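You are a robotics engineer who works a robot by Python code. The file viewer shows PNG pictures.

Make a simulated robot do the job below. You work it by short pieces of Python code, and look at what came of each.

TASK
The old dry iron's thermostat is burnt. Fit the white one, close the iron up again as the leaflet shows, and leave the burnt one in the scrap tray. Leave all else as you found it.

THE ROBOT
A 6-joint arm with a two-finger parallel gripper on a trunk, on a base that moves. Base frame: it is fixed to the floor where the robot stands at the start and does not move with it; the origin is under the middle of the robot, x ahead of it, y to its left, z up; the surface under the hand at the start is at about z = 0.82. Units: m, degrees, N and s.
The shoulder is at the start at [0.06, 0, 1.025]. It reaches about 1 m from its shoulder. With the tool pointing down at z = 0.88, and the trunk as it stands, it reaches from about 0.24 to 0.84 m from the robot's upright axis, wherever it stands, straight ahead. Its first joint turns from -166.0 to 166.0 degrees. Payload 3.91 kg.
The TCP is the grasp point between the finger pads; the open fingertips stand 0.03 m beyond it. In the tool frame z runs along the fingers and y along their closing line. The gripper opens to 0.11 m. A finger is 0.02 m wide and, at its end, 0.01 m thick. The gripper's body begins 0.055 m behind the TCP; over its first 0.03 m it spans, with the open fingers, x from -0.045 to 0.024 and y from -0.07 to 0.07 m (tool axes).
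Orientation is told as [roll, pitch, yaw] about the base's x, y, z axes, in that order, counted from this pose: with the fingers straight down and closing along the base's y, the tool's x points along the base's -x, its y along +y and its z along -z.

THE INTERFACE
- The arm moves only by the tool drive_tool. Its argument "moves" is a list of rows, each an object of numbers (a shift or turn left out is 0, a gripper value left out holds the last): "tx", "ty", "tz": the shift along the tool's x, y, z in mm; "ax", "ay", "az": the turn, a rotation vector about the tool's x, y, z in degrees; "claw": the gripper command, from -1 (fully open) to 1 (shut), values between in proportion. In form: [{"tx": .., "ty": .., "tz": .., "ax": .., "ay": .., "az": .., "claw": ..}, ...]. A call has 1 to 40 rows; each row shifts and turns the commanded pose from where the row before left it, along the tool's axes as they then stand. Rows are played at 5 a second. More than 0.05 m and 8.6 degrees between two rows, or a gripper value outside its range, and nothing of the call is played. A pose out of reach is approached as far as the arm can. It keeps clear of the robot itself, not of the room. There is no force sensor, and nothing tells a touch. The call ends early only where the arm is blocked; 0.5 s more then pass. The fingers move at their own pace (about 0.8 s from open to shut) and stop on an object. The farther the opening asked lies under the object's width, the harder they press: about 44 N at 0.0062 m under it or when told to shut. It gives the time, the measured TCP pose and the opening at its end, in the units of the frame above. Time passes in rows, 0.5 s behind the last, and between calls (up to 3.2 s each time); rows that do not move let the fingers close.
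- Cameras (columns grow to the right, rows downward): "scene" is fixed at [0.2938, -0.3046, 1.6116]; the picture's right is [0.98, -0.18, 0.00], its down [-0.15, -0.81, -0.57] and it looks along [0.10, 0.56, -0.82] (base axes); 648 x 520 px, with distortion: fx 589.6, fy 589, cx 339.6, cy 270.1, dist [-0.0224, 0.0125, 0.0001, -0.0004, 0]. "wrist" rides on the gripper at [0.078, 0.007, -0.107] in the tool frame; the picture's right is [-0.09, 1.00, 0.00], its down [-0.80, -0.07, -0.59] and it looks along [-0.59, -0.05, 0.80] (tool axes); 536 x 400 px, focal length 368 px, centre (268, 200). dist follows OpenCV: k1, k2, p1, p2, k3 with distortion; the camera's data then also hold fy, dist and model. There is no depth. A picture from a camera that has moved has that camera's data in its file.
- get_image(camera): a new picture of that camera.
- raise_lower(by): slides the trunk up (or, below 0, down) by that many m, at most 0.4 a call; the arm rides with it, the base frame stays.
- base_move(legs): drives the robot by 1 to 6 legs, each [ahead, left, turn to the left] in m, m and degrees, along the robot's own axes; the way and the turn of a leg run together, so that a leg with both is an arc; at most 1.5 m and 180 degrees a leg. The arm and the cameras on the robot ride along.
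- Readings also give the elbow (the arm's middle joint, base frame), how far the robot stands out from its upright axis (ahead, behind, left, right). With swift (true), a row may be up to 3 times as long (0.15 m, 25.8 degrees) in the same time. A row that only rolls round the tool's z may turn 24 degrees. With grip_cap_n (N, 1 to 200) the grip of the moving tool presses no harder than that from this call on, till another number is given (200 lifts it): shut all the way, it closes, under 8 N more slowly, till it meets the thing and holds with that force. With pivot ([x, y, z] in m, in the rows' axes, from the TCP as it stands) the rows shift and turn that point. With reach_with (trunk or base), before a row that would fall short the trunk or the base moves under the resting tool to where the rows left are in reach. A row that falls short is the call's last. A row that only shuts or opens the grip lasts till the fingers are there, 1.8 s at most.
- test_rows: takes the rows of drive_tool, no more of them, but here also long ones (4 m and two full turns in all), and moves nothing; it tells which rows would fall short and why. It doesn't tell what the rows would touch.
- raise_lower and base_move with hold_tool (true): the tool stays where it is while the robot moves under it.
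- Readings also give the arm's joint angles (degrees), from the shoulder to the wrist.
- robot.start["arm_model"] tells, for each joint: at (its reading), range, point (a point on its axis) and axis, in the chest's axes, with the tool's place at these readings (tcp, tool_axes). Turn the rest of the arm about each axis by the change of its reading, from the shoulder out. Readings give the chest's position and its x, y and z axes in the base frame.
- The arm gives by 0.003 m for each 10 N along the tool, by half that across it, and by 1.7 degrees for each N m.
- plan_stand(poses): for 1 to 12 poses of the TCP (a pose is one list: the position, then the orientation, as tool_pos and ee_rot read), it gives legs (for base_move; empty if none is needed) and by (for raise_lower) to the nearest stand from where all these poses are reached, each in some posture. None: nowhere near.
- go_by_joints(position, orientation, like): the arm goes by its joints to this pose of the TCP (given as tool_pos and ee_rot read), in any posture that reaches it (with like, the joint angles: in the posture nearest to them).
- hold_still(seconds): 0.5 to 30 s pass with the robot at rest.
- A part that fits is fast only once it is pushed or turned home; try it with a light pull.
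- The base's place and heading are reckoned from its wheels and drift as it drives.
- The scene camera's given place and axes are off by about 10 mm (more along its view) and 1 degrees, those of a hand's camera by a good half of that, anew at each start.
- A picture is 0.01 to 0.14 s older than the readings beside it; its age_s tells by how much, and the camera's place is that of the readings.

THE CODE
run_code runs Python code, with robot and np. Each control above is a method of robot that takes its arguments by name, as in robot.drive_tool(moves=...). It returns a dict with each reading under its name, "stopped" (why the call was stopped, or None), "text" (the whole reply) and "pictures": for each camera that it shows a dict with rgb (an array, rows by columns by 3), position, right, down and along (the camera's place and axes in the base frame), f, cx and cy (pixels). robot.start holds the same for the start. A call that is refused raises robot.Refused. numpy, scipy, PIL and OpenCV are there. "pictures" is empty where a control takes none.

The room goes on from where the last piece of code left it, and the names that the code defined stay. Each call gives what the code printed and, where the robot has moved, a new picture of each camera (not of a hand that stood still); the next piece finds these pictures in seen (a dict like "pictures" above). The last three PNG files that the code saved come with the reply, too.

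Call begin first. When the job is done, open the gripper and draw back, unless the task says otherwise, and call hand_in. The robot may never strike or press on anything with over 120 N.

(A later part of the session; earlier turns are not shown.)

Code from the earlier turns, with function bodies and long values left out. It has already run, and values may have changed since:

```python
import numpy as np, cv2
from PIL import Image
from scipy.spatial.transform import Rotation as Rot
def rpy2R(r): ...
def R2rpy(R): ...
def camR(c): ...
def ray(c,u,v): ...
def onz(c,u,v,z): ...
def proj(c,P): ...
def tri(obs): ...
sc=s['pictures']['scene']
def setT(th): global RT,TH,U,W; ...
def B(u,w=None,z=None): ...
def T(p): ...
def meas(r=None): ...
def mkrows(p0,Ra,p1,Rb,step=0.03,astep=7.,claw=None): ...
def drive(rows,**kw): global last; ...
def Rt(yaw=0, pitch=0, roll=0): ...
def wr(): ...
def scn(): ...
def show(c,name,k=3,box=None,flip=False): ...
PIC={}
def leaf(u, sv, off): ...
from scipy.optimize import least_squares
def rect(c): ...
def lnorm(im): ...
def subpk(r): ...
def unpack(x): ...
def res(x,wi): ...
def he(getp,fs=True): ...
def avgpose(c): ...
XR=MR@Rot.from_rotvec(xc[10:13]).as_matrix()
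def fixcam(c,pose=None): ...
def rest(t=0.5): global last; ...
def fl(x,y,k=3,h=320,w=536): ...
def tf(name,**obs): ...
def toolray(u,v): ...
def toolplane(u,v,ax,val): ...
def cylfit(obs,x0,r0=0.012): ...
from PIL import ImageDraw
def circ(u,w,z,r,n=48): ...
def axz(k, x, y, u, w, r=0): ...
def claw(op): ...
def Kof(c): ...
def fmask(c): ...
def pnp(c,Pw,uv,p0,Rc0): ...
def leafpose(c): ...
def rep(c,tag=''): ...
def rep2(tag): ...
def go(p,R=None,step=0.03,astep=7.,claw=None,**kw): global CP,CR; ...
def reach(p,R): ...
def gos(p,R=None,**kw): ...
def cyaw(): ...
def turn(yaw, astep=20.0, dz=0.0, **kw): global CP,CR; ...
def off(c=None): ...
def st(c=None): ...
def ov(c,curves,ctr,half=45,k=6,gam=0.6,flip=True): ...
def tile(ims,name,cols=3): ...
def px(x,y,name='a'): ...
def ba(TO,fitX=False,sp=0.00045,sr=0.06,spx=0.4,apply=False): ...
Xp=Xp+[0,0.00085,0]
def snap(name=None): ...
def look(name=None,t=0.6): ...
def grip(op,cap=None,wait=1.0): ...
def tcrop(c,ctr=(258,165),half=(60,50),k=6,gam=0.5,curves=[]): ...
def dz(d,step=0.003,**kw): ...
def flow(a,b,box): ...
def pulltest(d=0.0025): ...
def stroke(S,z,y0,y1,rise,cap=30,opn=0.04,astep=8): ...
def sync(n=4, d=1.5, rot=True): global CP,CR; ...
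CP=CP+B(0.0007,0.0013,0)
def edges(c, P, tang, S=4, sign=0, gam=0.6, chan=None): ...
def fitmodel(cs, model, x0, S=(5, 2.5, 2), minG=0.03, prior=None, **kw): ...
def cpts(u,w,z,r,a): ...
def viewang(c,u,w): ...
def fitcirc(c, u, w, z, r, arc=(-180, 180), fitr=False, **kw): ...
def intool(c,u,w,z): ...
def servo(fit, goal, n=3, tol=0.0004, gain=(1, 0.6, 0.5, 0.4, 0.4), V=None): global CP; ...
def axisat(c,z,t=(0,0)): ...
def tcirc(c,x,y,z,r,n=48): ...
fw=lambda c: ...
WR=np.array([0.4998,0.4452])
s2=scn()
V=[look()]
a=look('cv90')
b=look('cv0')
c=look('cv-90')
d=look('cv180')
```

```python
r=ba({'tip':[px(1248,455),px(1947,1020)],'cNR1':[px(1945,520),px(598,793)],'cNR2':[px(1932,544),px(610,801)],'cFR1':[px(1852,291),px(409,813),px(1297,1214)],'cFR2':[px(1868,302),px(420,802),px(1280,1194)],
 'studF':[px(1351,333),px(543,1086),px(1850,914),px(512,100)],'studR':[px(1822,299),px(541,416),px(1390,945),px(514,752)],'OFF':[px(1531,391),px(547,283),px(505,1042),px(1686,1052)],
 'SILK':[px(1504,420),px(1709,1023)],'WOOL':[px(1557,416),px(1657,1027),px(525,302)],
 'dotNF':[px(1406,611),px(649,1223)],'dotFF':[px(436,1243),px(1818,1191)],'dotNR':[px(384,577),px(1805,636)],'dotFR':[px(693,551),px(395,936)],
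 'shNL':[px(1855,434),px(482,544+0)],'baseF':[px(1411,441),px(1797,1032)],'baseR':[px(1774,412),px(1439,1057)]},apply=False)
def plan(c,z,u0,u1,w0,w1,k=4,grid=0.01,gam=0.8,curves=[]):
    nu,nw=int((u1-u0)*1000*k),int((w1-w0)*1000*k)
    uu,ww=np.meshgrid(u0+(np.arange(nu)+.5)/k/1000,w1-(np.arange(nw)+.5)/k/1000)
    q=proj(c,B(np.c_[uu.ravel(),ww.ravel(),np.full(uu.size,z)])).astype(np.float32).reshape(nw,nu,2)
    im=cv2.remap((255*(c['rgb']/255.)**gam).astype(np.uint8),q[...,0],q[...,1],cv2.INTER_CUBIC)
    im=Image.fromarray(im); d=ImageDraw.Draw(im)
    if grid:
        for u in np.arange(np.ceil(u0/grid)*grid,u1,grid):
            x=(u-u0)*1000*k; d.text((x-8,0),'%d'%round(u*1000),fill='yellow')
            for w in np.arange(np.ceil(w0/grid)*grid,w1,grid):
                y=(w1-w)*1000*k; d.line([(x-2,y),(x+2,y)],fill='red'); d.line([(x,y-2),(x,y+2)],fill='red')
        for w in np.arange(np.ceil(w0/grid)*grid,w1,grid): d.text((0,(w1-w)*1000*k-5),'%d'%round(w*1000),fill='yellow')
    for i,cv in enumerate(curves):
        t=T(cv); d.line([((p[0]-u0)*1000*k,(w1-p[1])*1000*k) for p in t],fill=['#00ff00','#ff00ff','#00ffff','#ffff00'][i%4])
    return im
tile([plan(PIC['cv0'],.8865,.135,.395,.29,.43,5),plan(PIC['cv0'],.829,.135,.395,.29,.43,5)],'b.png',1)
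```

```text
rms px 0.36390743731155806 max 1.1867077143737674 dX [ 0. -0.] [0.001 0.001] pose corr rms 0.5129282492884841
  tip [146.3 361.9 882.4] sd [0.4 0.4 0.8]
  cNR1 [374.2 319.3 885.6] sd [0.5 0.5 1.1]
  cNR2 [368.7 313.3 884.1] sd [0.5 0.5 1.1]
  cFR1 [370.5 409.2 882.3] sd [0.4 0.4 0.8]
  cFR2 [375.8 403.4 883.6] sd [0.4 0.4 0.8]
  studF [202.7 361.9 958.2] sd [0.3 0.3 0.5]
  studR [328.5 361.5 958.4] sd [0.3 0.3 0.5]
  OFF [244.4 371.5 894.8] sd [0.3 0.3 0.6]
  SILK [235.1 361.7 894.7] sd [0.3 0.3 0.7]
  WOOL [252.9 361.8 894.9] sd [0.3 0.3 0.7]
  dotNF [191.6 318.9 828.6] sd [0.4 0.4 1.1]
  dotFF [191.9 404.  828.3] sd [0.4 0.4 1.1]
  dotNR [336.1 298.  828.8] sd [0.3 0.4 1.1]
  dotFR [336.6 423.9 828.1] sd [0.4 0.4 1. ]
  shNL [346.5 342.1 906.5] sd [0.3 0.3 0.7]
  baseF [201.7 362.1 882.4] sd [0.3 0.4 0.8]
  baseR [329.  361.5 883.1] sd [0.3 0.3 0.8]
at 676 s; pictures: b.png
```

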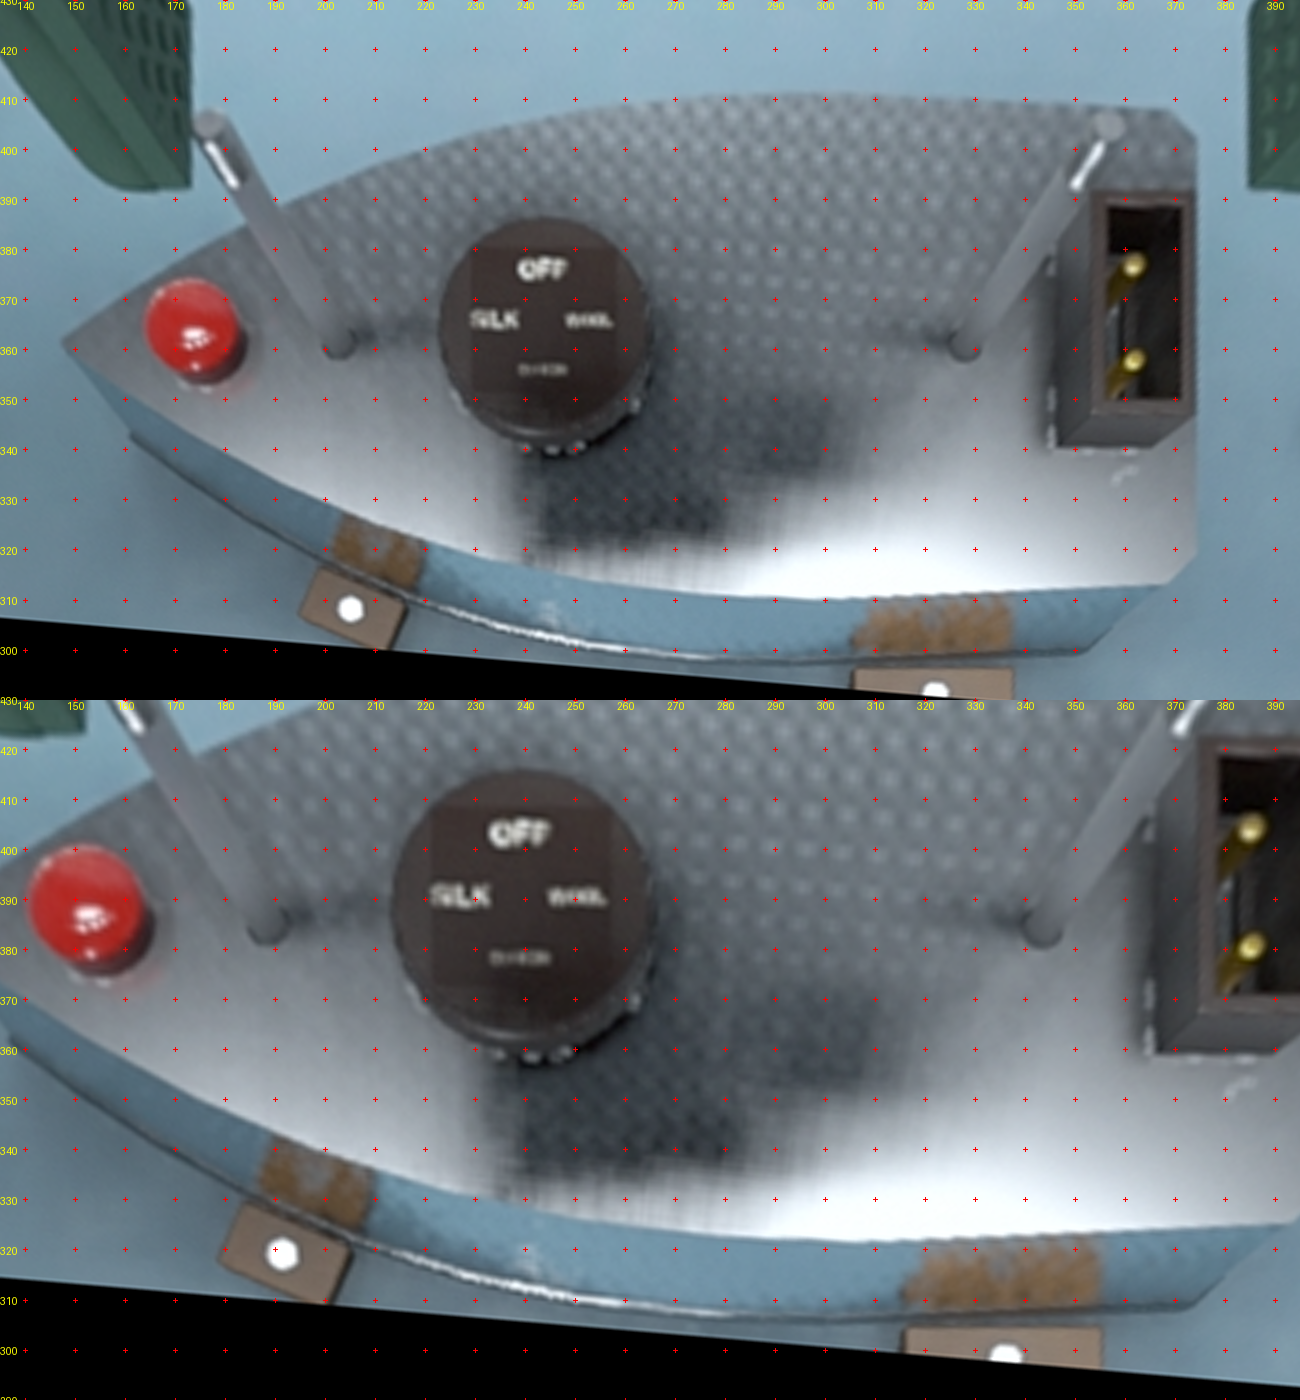

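```python
gos(B(0.48,0.43,1.03)); grip(0.07,200,0.3)
WV=[]
for ya in (-180,-90,0,90):
    gos(B(*WR,0.95)); turn(ya); a=np.radians(ya); fw_=np.array([-np.sin(a),np.cos(a)]); rt_=np.array([np.cos(a),np.sin(a)])
    for bk,sd_,z in [(0.0,0,0.875),(-0.03,0.01,0.89),(0.035,-0.005,0.90),(0.0,0.0,0.93),(0.06,0,0.97),(-0.01,0.03,1.02),(0.08,-0.02,1.03)]:
        gos(B(*(WR-fw_*bk+rt_*sd_),z)); rest(0.8); c=snap(); WV.append(c)
res_=[]
for c in WV:
    x,e=fitcirc(c,*WR,0.8335,0.009,arc=(-115,115),S=(5,2,1.5)); c['wuv']=proj(c,B(*x,0.8335))[0]; res_.append(np.r_[x*1000,e[1],c['wuv'],off(c)[0]*0+T(c['p']-c['cp'])*1000])
print(np.round(np.array(res_),1))
tile([ov(c,[[onz(c,*c['wuv'],.8335)]],c['wuv'],28,4,0.9) for c in WV],'a.png',7)
```

```text
Traceback (most recent call last):
  File "code50", line 2, in <module>
    gos(B(0.48,0.43,1.03)); grip(0.07,200,0.3)
                            ~~~~^^^^^^^^^^^^^^
  File "code20", line 16, in grip
    drive([dict(claw=claw(op))],**kw); rest(wait); return last['opening']
                                       ~~~~^^^^^^
  File "code12", line 20, in rest
    last=robot.hold_still(seconds=t); return last
Refused: 0.3 is not a number from 0.5 to 30
at 679 s; pictures: scene, wrist
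```

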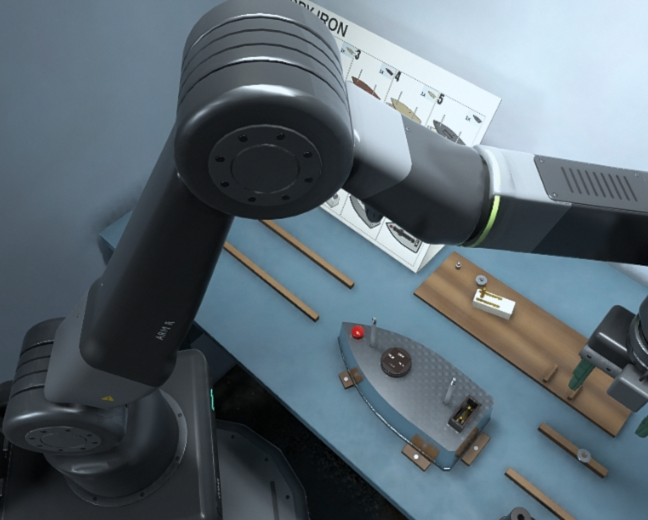

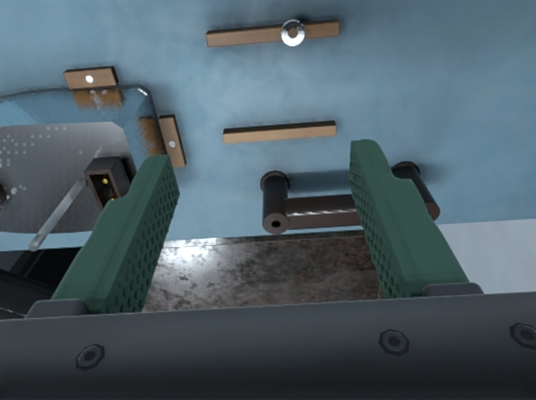

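```python
WV=[]
for ya in (-180,-90,0,90):
    gos(B(*WR,0.95)); turn(ya); a=np.radians(ya); fw_=np.array([-np.sin(a),np.cos(a)]); rt_=np.array([np.cos(a),np.sin(a)])
    for bk,sd_,z in [(0.0,0,0.875),(-0.03,0.01,0.89),(0.035,-0.005,0.90),(0.0,0.0,0.93),(0.06,0,0.97),(-0.01,0.03,1.02),(0.08,-0.02,1.03)]:
        gos(B(*(WR-fw_*bk+rt_*sd_),z)); rest(0.8); c=snap(); WV.append(c)
res_=[]
for c in WV:
    x,e=fitcirc(c,*WR,0.8335,0.009,arc=(-115,115),S=(5,2,1.5)); c['wuv']=proj(c,B(*x,0.8335))[0]; res_.append(np.r_[x*1000,e[1],c['wuv'],T(c['p']-c['cp'])*1000])
print(np.round(np.array(res_),1))
tile([ov(c,[[onz(c,*c['wuv'],.8335)]],c['wuv'],28,4,0.9) for c in WV],'a.png',7)
```

```text
[[501.9 444.9   0.2 265.1 151.    0.3  -0.8   0.9]
 [501.4 446.3   0.2 281.5  64.5   0.3  -1.8  -1.1]
 [501.9 445.6   0.2 266.3 185.1  -2.2  -1.5  -1. ]
 [501.8 446.    0.2 267.5  99.6  -0.9  -1.8  -0.3]
 [502.1 445.8   0.1 276.  160.8  -1.5   0.9   0.1]
 [503.2 446.4   0.  307.3  40.9   0.9   1.1  -1.8]
 [502.7 446.    0.1 252.7 149.2   0.4   1.1  -2. ]
 [501.9 446.3   0.1 261.1 155.7   0.9   1.   -0.1]
 [501.7 446.    0.2 281.8  74.7   0.1  -0.6  -0.2]
 [502.3 446.3   0.1 260.1 187.3   2.3  -0.    0.2]
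 [500.8 447.6   0.1 262.8 106.6   0.6   1.8  -2.5]
 [501.9 447.    0.1 269.8 168.2  -1.4   2.   -4.5]
 [502.6 446.7   0.1 303.6  46.4  -0.9   0.9  -3.4]
 [501.5 446.7   0.2 253.9 151.7  -2.   -2.6  -1.4]
 [501.4 446.9   0.2 253.2 153.3  -1.6   1.4   0.7]
 [500.9 445.8   0.2 272.8  71.2  -1.   -0.1   1.5]
 [501.1 446.7   0.1 255.9 184.8   0.2   3.    0.3]
 [500.3 446.7   0.2 259.6 105.7  -0.5   1.4  -2. ]
 [500.2 446.3   0.1 268.2 164.5  -1.   -1.6  -1. ]
 [500.9 446.7   0.1 300.8  42.    0.2  -0.1  -1. ]
 [501.3 445.6   0.2 248.6 149.3   1.1  -0.6  -1.5]
 [500.5 445.7   0.1 254.4 153.5   0.4  -2.3  -0.8]
 [501.5 445.7   0.4 273.5  62.4  -1.8  -1.2  -0.8]
 [502.3 444.8   0.1 254.8 187.9   0.9  -2.2  -3.2]
 [500.6 445.1   0.  260.5 104.4   1.2  -1.1  -0.5]
 [501.2 445.    0.1 271.2 158.6  -0.6   0.4  -1.8]
 [500.7 445.4   0.1 300.4  33.7  -2.9  -1.9  -1.6]
 [500.7 444.7   0.  250.6 146.4  -1.    0.6  -3.7]]
at 742 s; pictures: scene, wrist, a.png
```

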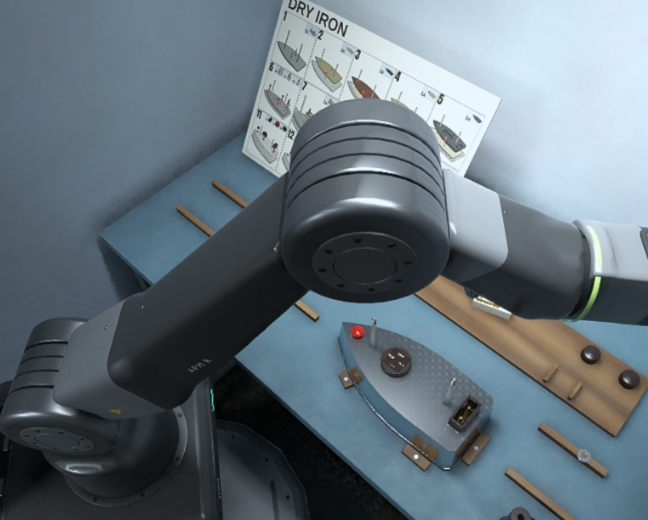

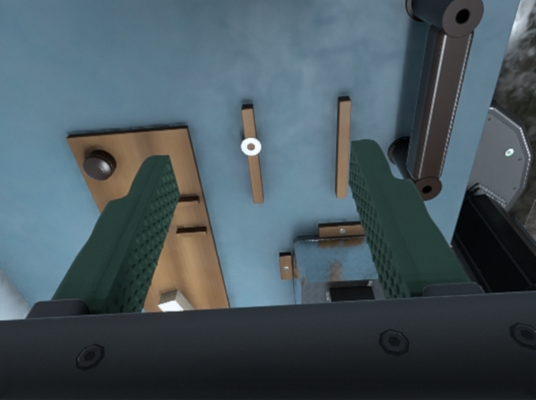

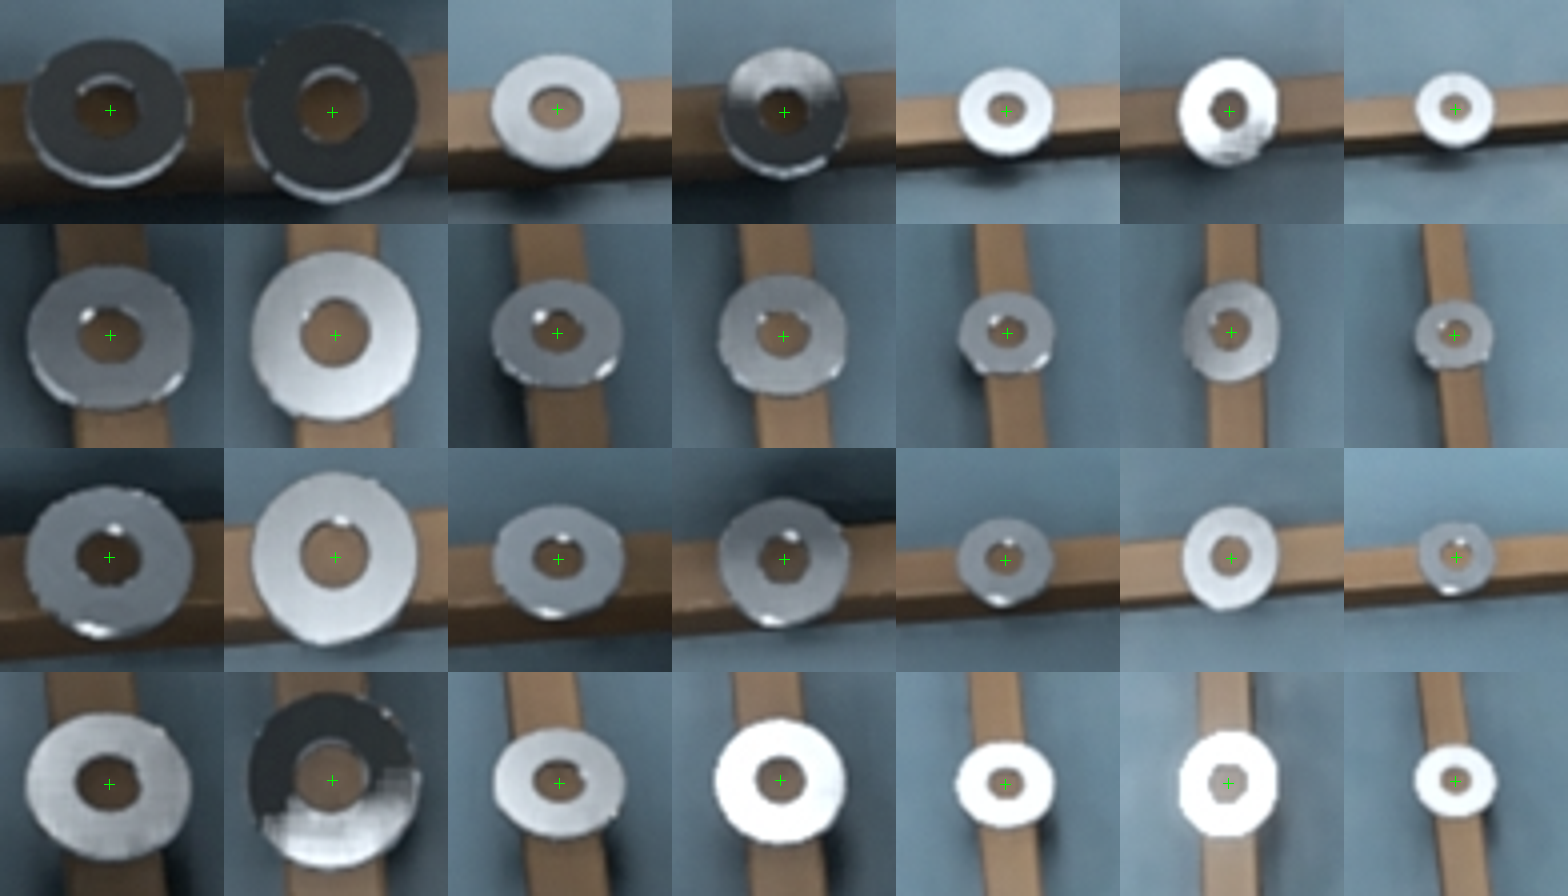

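```python
tip=np.array([0,0,0.03]); tipq=XR.T@(tip-Xp); tipuv=tipq[:2]/tipq[2]*368.3
def f(x):
    XR_=Rot.from_rotvec(x[3:6]).as_matrix()@XR; Xp_=Xp+x[:3]; P=B(*WR,.834)+x[6:9]; o=[]
    for c in WV:
        q=(P-c['p']-c['R']@Xp_)@(c['R']@XR_); o+=list((q[:2]/q[2]-(c['wuv']-[268,200])/368.3)*q[2]/0.00045)
    q=XR_.T@(tip-Xp_); o+=list((q[:2]/q[2]*368.3-tipuv)/[0.4,0.8])
    return np.r_[o,x[:3]/0.0007,x[3:6]/0.0012,x[8]/0.0006]
so=least_squares(f,np.zeros(9),x_scale=.001); print(so.x*1000,np.sqrt(np.mean(so.fun[:56]**2)),np.sqrt(np.mean(f(np.r_[np.zeros(6),so.x[6:]])[:56]**2)),so.fun[56:])
XR=Rot.from_rotvec(so.x[3:6]).as_matrix()@XR; Xp=Xp+so.x[:3]; WR=T(B(*WR,.834)+so.x[6:9]); print(WR,Xp); WR=WR[:2]
for c in PIC.values():
    if 'p' in c: fixcam(c,(c['p'],c['R']))
tile([plan(PIC['cv0'],.884,.135,.395,.29,.43,5),plan(PIC['cv180'],.884,.135,.395,.29,.43,5)],'b.png',1)
```

```text
[ 0.1242 -0.0173 -0.0694  2.4099  0.0377  0.624   1.6649 -0.84   -0.0382] 1.0177267206022564 1.523623433281526 [ 2.3802  0.1252  0.1774 -0.0247 -0.0991  2.0082  0.0314  0.52   -0.0636]
[0.5015 0.446  0.834 ] [ 0.0787  0.0093 -0.0991]
at 742 s; pictures: b.png
```

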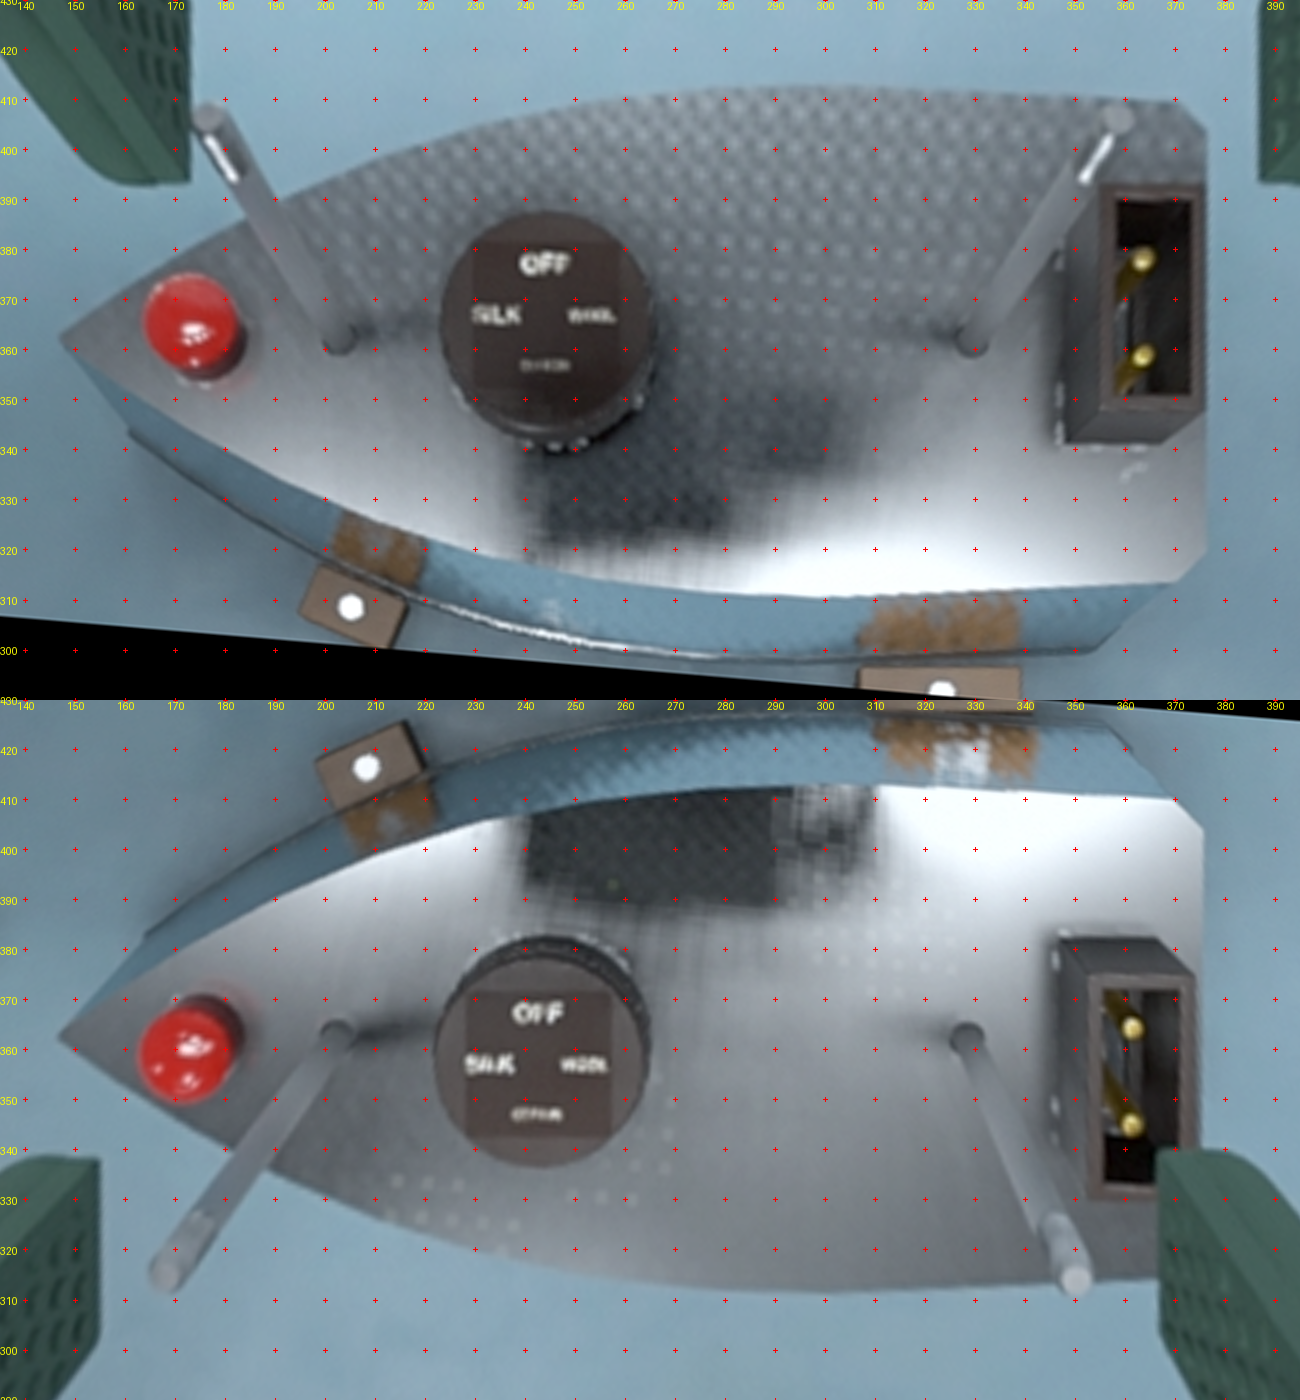

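```python
DI=np.array([.2441,.3618])
gos(B(0.40,0.40,1.04)); grip(0.056,20,0.8); gos(B(*DI,1.02)); gos(B(*DI,0.96),step=0.01); gos(B(*DI,0.94),step=0.005); sync(3); gos(B(*DI,0.932),Rt(90,0),step=0.004)
fd=lambda c:fitcirc(c,*DI,0.8945,0.0198,arc=[(-70,70)],S=(5,2,2))[0]
c=look('dial0'); x=fd(c); print(x,axisat(c,.89))
tile([ov(c,[circ(*x,.8945,.0198),[B(*axisat(c,.8945),.8945)]],B(*DI,.89),(75,70),6,0.7)],'a.png')
```

```text
sync [-0.4 -0.3 -2.8] sd [0.8 0.3 0.8] [-0.03  0.21 -0.18]
t 755.5 cmd [244.1 361.8 932. ] yaw 90.0 off [-0.4  0.9  0. ] [ 0.15 -0.09 -0.12] open 0.056 J6 -113.3 
[0.2434 0.3627] [0.2437 0.3628]
at 756 s; pictures: scene, wrist, a.png
```

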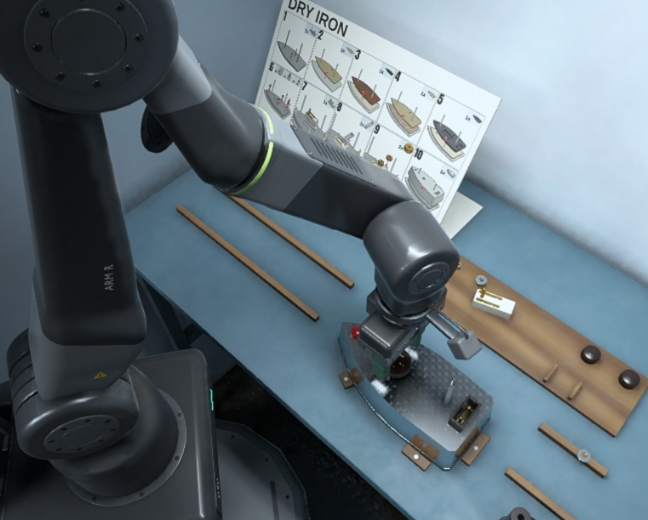

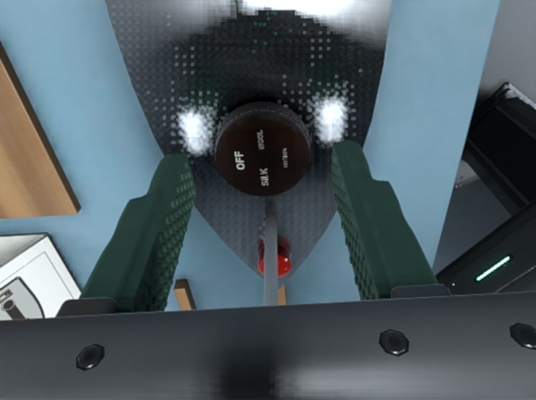

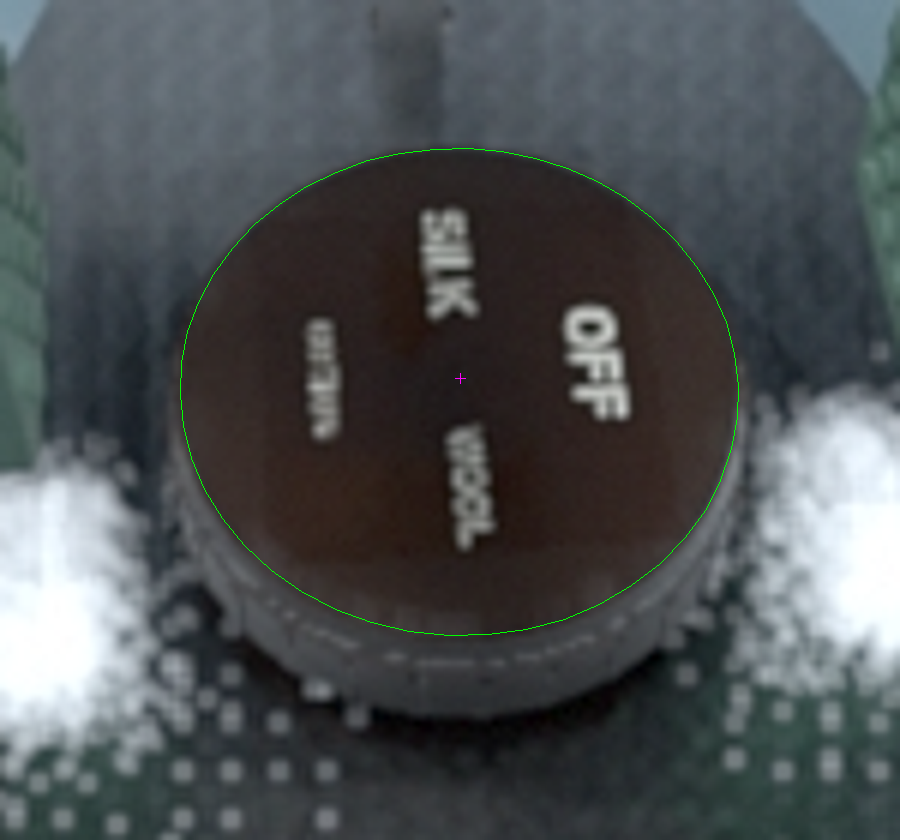

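```python
gos(np.r_[CP[:2],0.9168],step=0.003); print(grip(0,20,1.5)); a=look('dial1'); sa=scn()
dz(0.004,step=0.0012); b=look('dial2'); sb=scn()
print('dial',flow(a,b,(230,150,295,210)),'cover edge L',flow(a,b,(95,10,135,70)),'board',flow(a,b,(40,190,100,240)))
print('scene shroud',flow(sa,sb,(448,397,482,433)),'lens',flow(sa,sb,(348,323,366,341)))
tile([ov(c,[],(268,160),(180,160),2,0.7) for c in (a,b)],'a.png',2)
```

```text
0.0411
t 760.6 cmd [244.1 361.8 916.8] yaw 90.0 off [0.8 0.6 2. ] [-0.09 -0.07 -0.06] open 0.0411 J6 -113.3 
t 762.3 cmd [244.1 361.8 920.8] yaw 90.0 off [0.7 0.4 1.4] [-0.09 -0.11 -0.01] open 0.0411 J6 -113.2 
dial [-0.02 -0.16  0.98] cover edge L [0.65 0.11 0.96] board [ 1.99 -2.32  0.99]
scene shroud [ 0.05 -0.09  0.97] lens [ 0.44 -1.27  0.87]
at 762 s; pictures: scene, wrist, a.png
```

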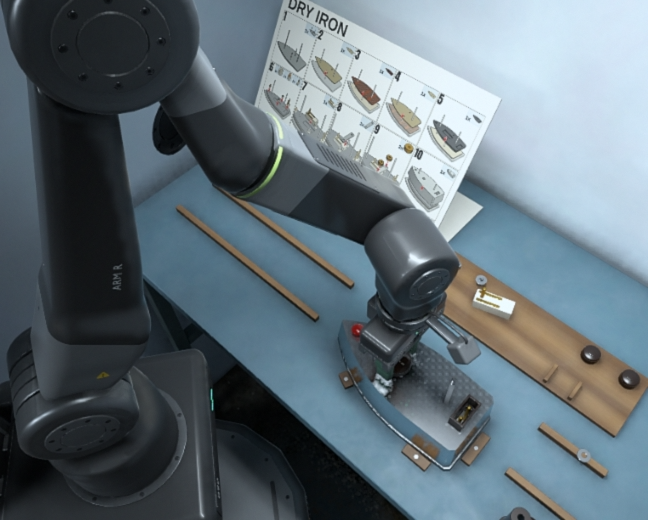

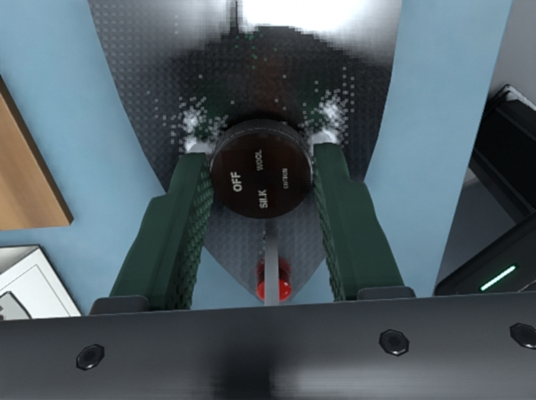

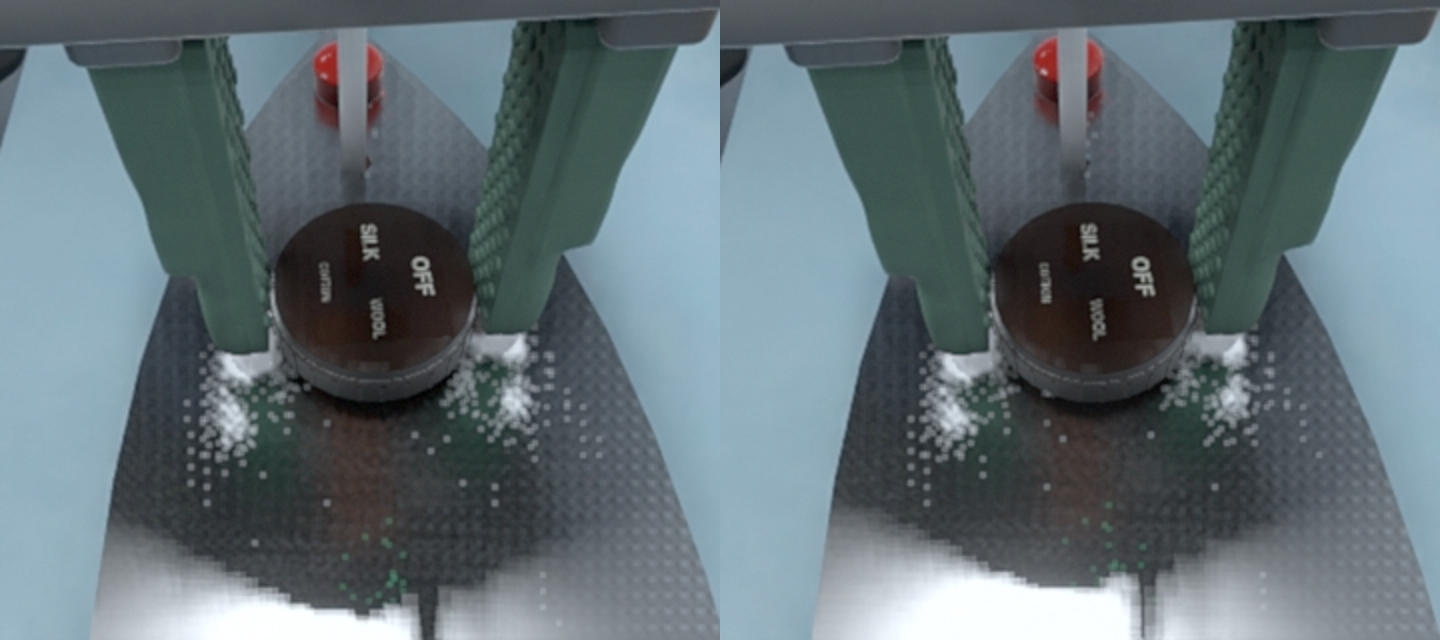

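```python
dz(-0.004,step=0.0012); rest(); grip(0.06,20,1.0); dz(0.05,step=0.01); grip(0.11,200,1.0)
gos(B(0.280,0.3618,0.965),step=0.01); gos(B(0.280,0.3618,0.935),step=0.005); sync(3); gos(B(0.280,0.3618,0.925),Rt(90,0),step=0.003); c=look('cov0')
def edgew(c,us,z,w0,hw):
    out=[]
    for sg in (-1,1):
        P=B(np.c_[us,w0+sg*hw(us),np.full(len(us),z)]); e,nn,g=edges(c,P,np.tile(U,(len(us),1)),S=6)
        out.append(np.array([T(onz(c,*q,z)) for q in e]))
    return out
HW=lambda u:np.interp(u,[.147,.170,.190,.210,.230,.250,.270,.290,.310,.330,.350,.370],[0,.0152,.0275,.037,.0437,.0478,.050,.0505,.0502,.0495,.0487,.048])
a,b=edgew(c,np.arange(.29,.325,.004),.8845,.3618,HW); print(np.round(np.c_[a[:,:2],b[:,:2],(a[:,1]+b[:,1])/2,b[:,1]-a[:,1]]*1000,1)); print(axisat(c,.87))
```

```text
sync [0.7 0.4 1.8] sd [0.4 0.2 0.1] [-0.34  0.03 -0.09]
t 777.2 cmd [280.  361.8 925. ] yaw 90.0 off [-0.3  1.   0.7] [ 0.38 -0.04 -0.14] open 0.1101 J6 -118.4 
[[290.3 312.7 289.5 414.3 363.5 101.7]
 [294.2 312.6 293.5 414.4 363.5 101.8]
 [298.2 312.4 297.5 414.4 363.4 102.1]
 [302.2 312.6 301.5 414.4 363.5 101.9]
 [306.2 312.7 305.5 414.2 363.5 101.6]
 [310.2 312.8 309.5 414.1 363.5 101.3]
 [314.2 313.  313.6 413.9 363.5 100.9]
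 [318.2 313.1 317.6 413.7 363.4 100.7]
 [322.2 313.1 321.6 413.5 363.3 100.4]]
[0.2797 0.3632]
at 777 s; pictures: scene, wrist
```

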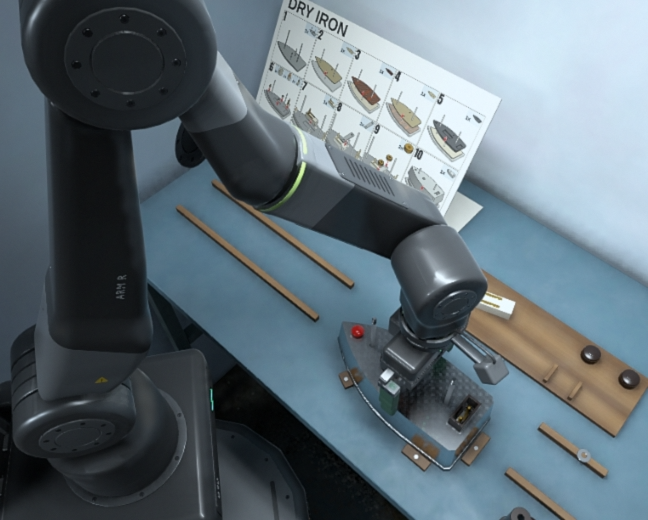

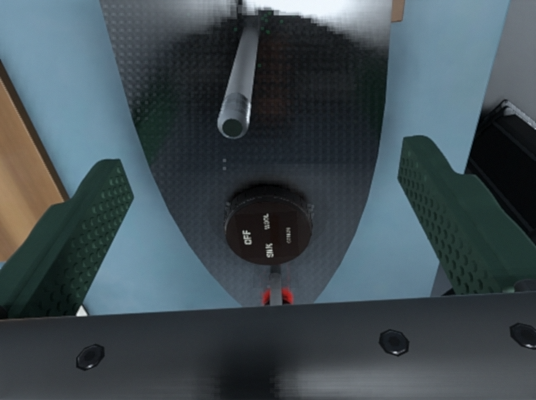

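```python
gos(np.r_[CP[:2],0.8985],step=0.003); a=look(); print(grip(0,200,1.2)); a=look('cov1'); sa=scn()
dz(0.007,step=0.0012); b=look('cov2'); sb=scn()
print('dial',flow(a,b,(235,230,305,290)),'cover edge L',flow(a,b,(75,10,125,70)))
print('scene shroud',flow(sa,sb,(448,397,482,433)),'lens',flow(sa,sb,(348,323,366,341)))
tile([ov(c,[],(268,160),(200,160),2,0.7) for c in (a,b)],'a.png',2)
```

```text
t 780.1 cmd [280.  361.8 898.5] yaw 90.0 off [-0.1 -0.3 -2.1] [ 0.35 -0.04 -0.11] open 0.1101 J6 -118.4 
0.1024
t 783.1 cmd [280.  361.8 898.5] yaw 90.0 off [-0.9 -0.  -0.6] [ 0.32 -0.01 -0.07] open 0.1024 J6 -118.5 
t 785.4 cmd [280.  361.8 905.5] yaw 90.0 off [-0.9  0.5 -2.1] [ 0.23 -0.03 -0.13] open 0.1024 J6 -118.3 
dial [-0.   -0.02  0.99] cover edge L [-0.02  0.03  0.99]
scene shroud [ 0.63 -1.86  0.91] lens [ 0.07 -2.19  0.9 ]
at 785 s; pictures: scene, wrist, a.png
```

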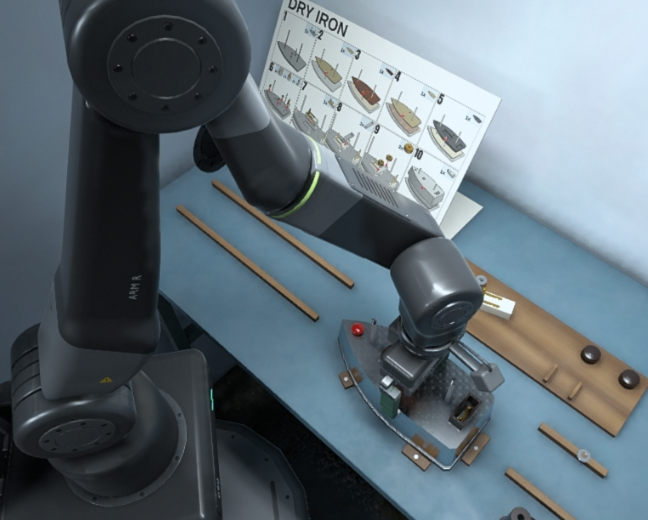

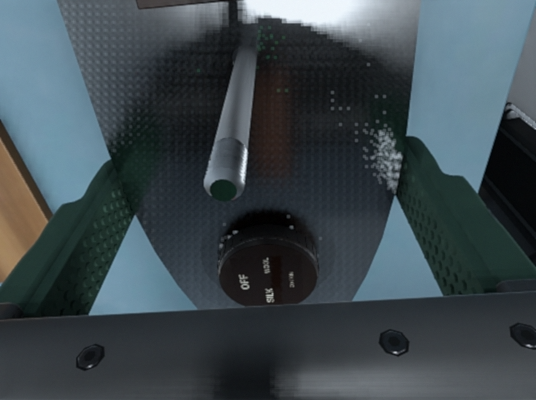

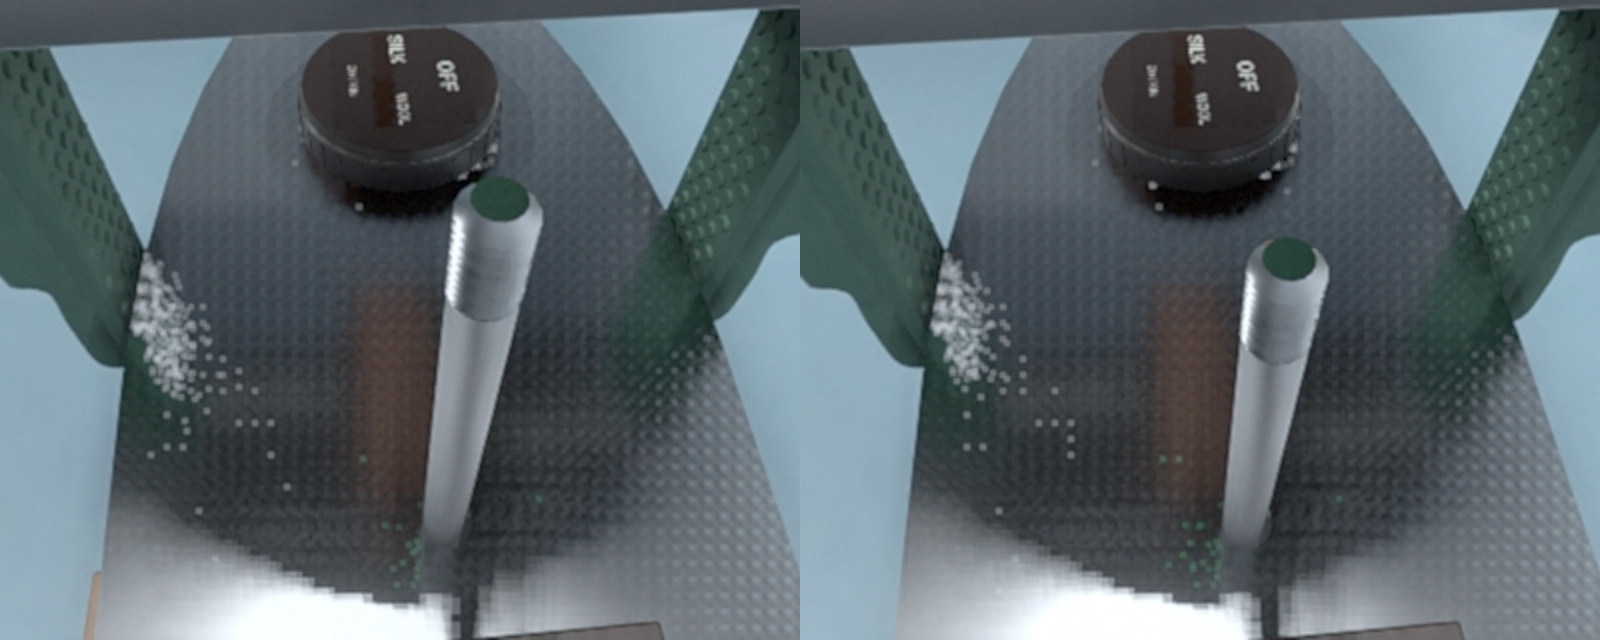

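```python
V=[]
for z in (0.935,0.968,0.980,1.0):
    gos(np.r_[CP[:2],z],step=0.003); c=look('cov_z%d'%round(z*1000)); V.append(c); print('  dial',flow(a,c,(235,230,305,290)))
    assert abs(off(c)[0][2])<4.5
tile([ov(c,[],(245,60),(60,60),6,0.6) for c in V],'a.png',2)
```

```text
t 788.2 cmd [280.  361.8 935. ] yaw 90.0 off [-0.4  0.9 -0.3] [ 0.18 -0.02 -0.1 ] open 0.1024 J6 -118.3 
  dial [-0.01 -0.    0.97]
t 791.4 cmd [280.  361.8 968. ] yaw 90.0 off [-1.  -0.2  0.2] [ 0.16 -0.01 -0.04] open 0.1024 J6 -118.4 
  dial [-0.04 -0.01  0.96]
t 793.1 cmd [280.  361.8 980. ] yaw 90.0 off [-0.3 -0.8  1. ] [ 0.18  0.   -0.03] open 0.1024 J6 -118.4 
  dial [-0.04 -0.01  0.96]
t 795.5 cmd [ 280.   361.8 1000. ] yaw 90.0 off [ 0.2 -0.4  0.5] [ 0.21 -0.02 -0.07] open 0.1024 J6 -118.4 
  dial [-0.04 -0.01  0.96]
at 796 s; pictures: scene, wrist, a.png
```

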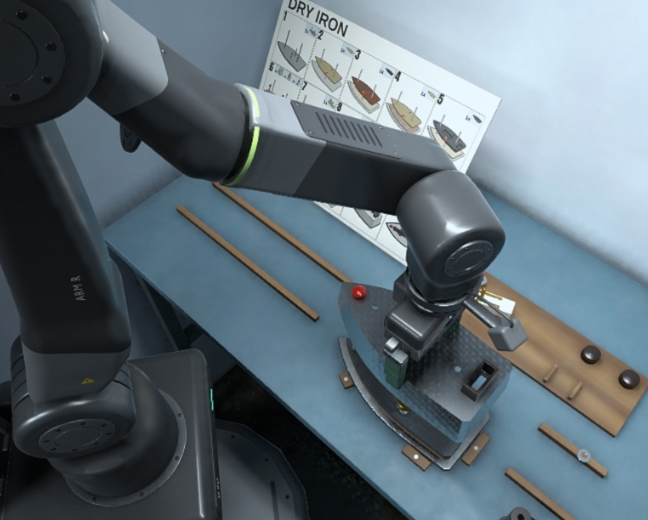

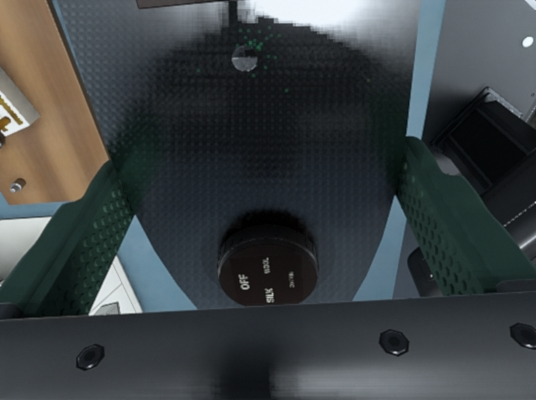

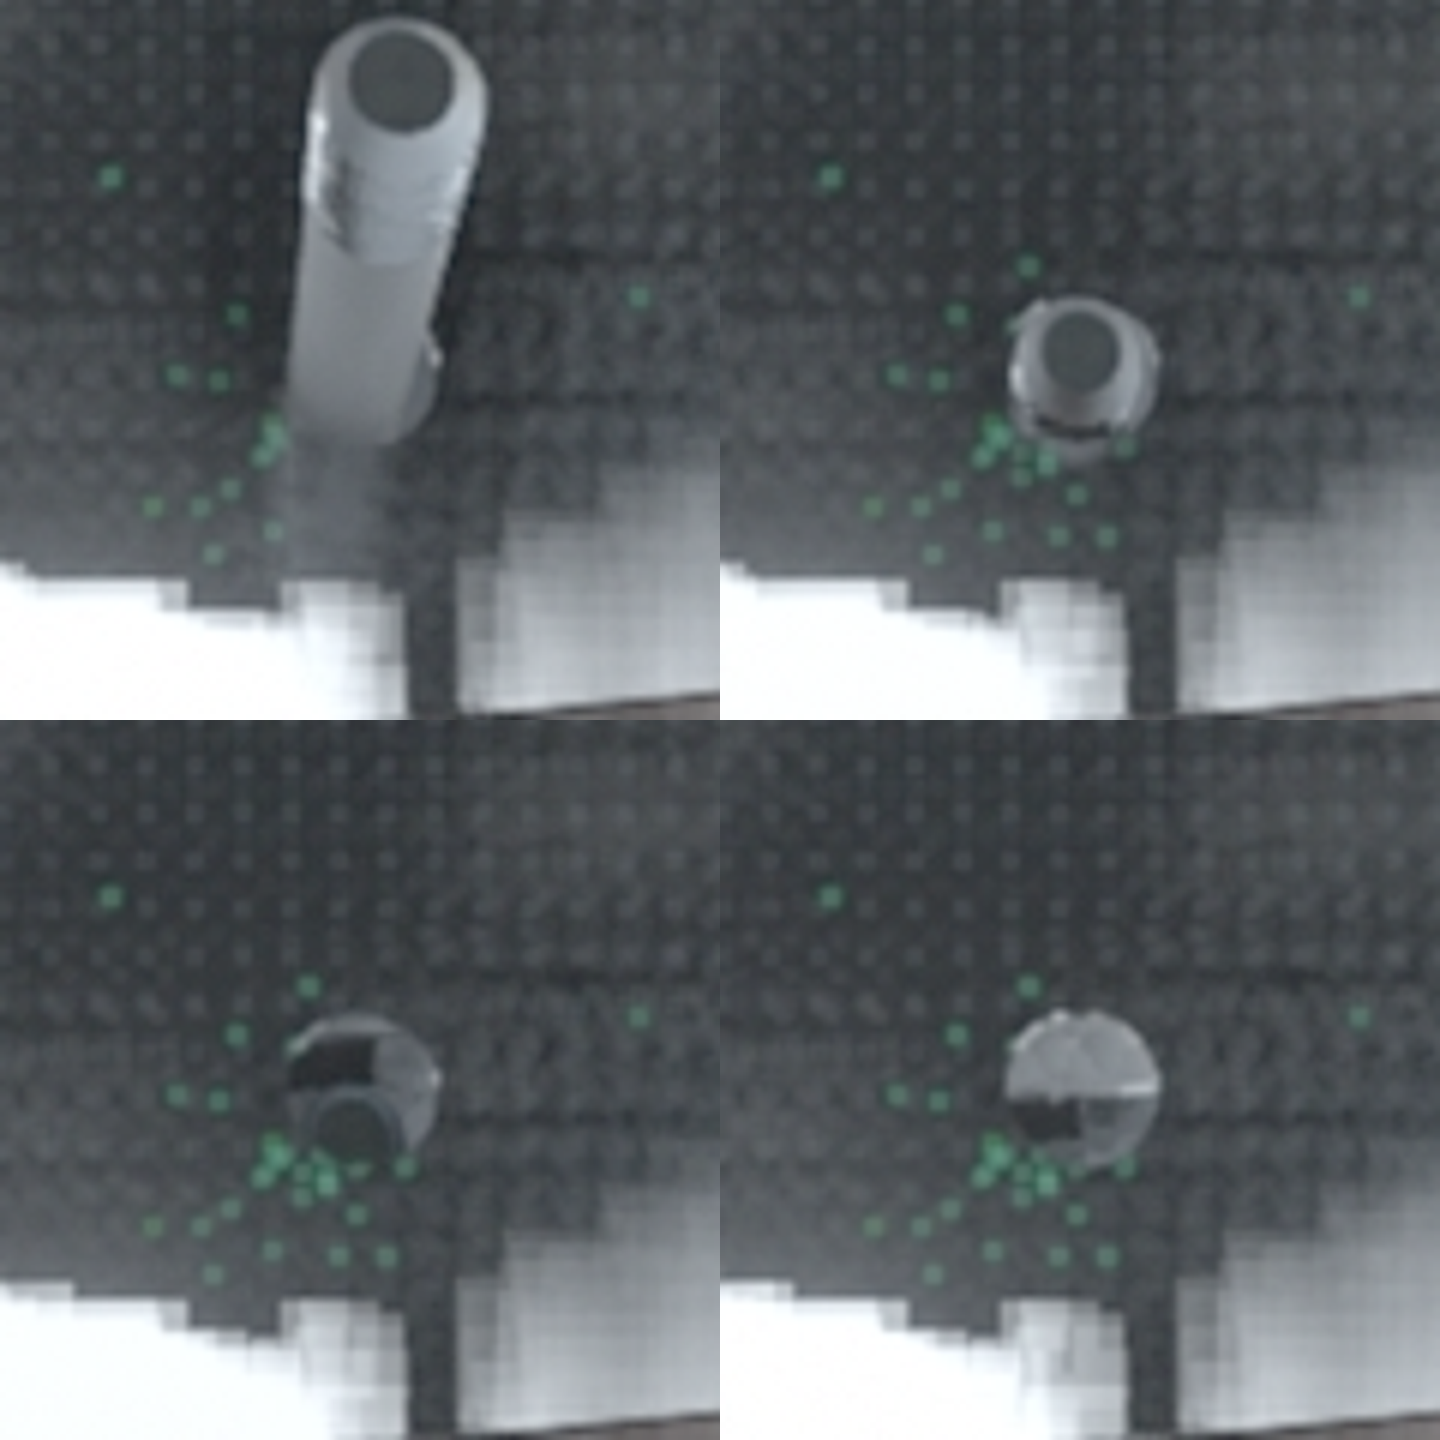

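```python
gos(np.r_[CP[:2],1.055],step=0.005); c=look('cov_top'); print('  dial',flow(a,c,(235,230,305,290)))
gos(B(0.10,0.39,1.055),step=0.012); gos(B(-0.04,0.403,1.04),step=0.012); gos(B(-0.04,0.403,0.93),step=0.01); gos(B(-0.04,0.403,0.915),step=0.004); sync(3); gos(B(-0.04,0.403,0.910),Rt(90,0),step=0.003); c=look(); print('  dial',flow(a,c,(235,230,305,290)))
show(scn(),'a.png',3,(130,130,530,500))
```

```text
t 798.7 cmd [ 280.   361.8 1055. ] yaw 90.0 off [-0.6 -1.3  1.3] [ 0.21  0.   -0.04] open 0.1024 J6 -118.3 
  dial [-0.04 -0.01  0.96]
  sync [-0.5  0.4  0.5] sd [0.  0.3 0.5] [ 0.21  0.03 -0.07]
t 813.9 cmd [-40. 403. 910.] yaw 90.0 off [0.3 0.3 0.4] [ 0.27  0.02 -0.06] open 0.1024 J6 -67.3 
  dial [-0.05 -0.01  0.91]
at 814 s; pictures: scene, wrist, a.png
```

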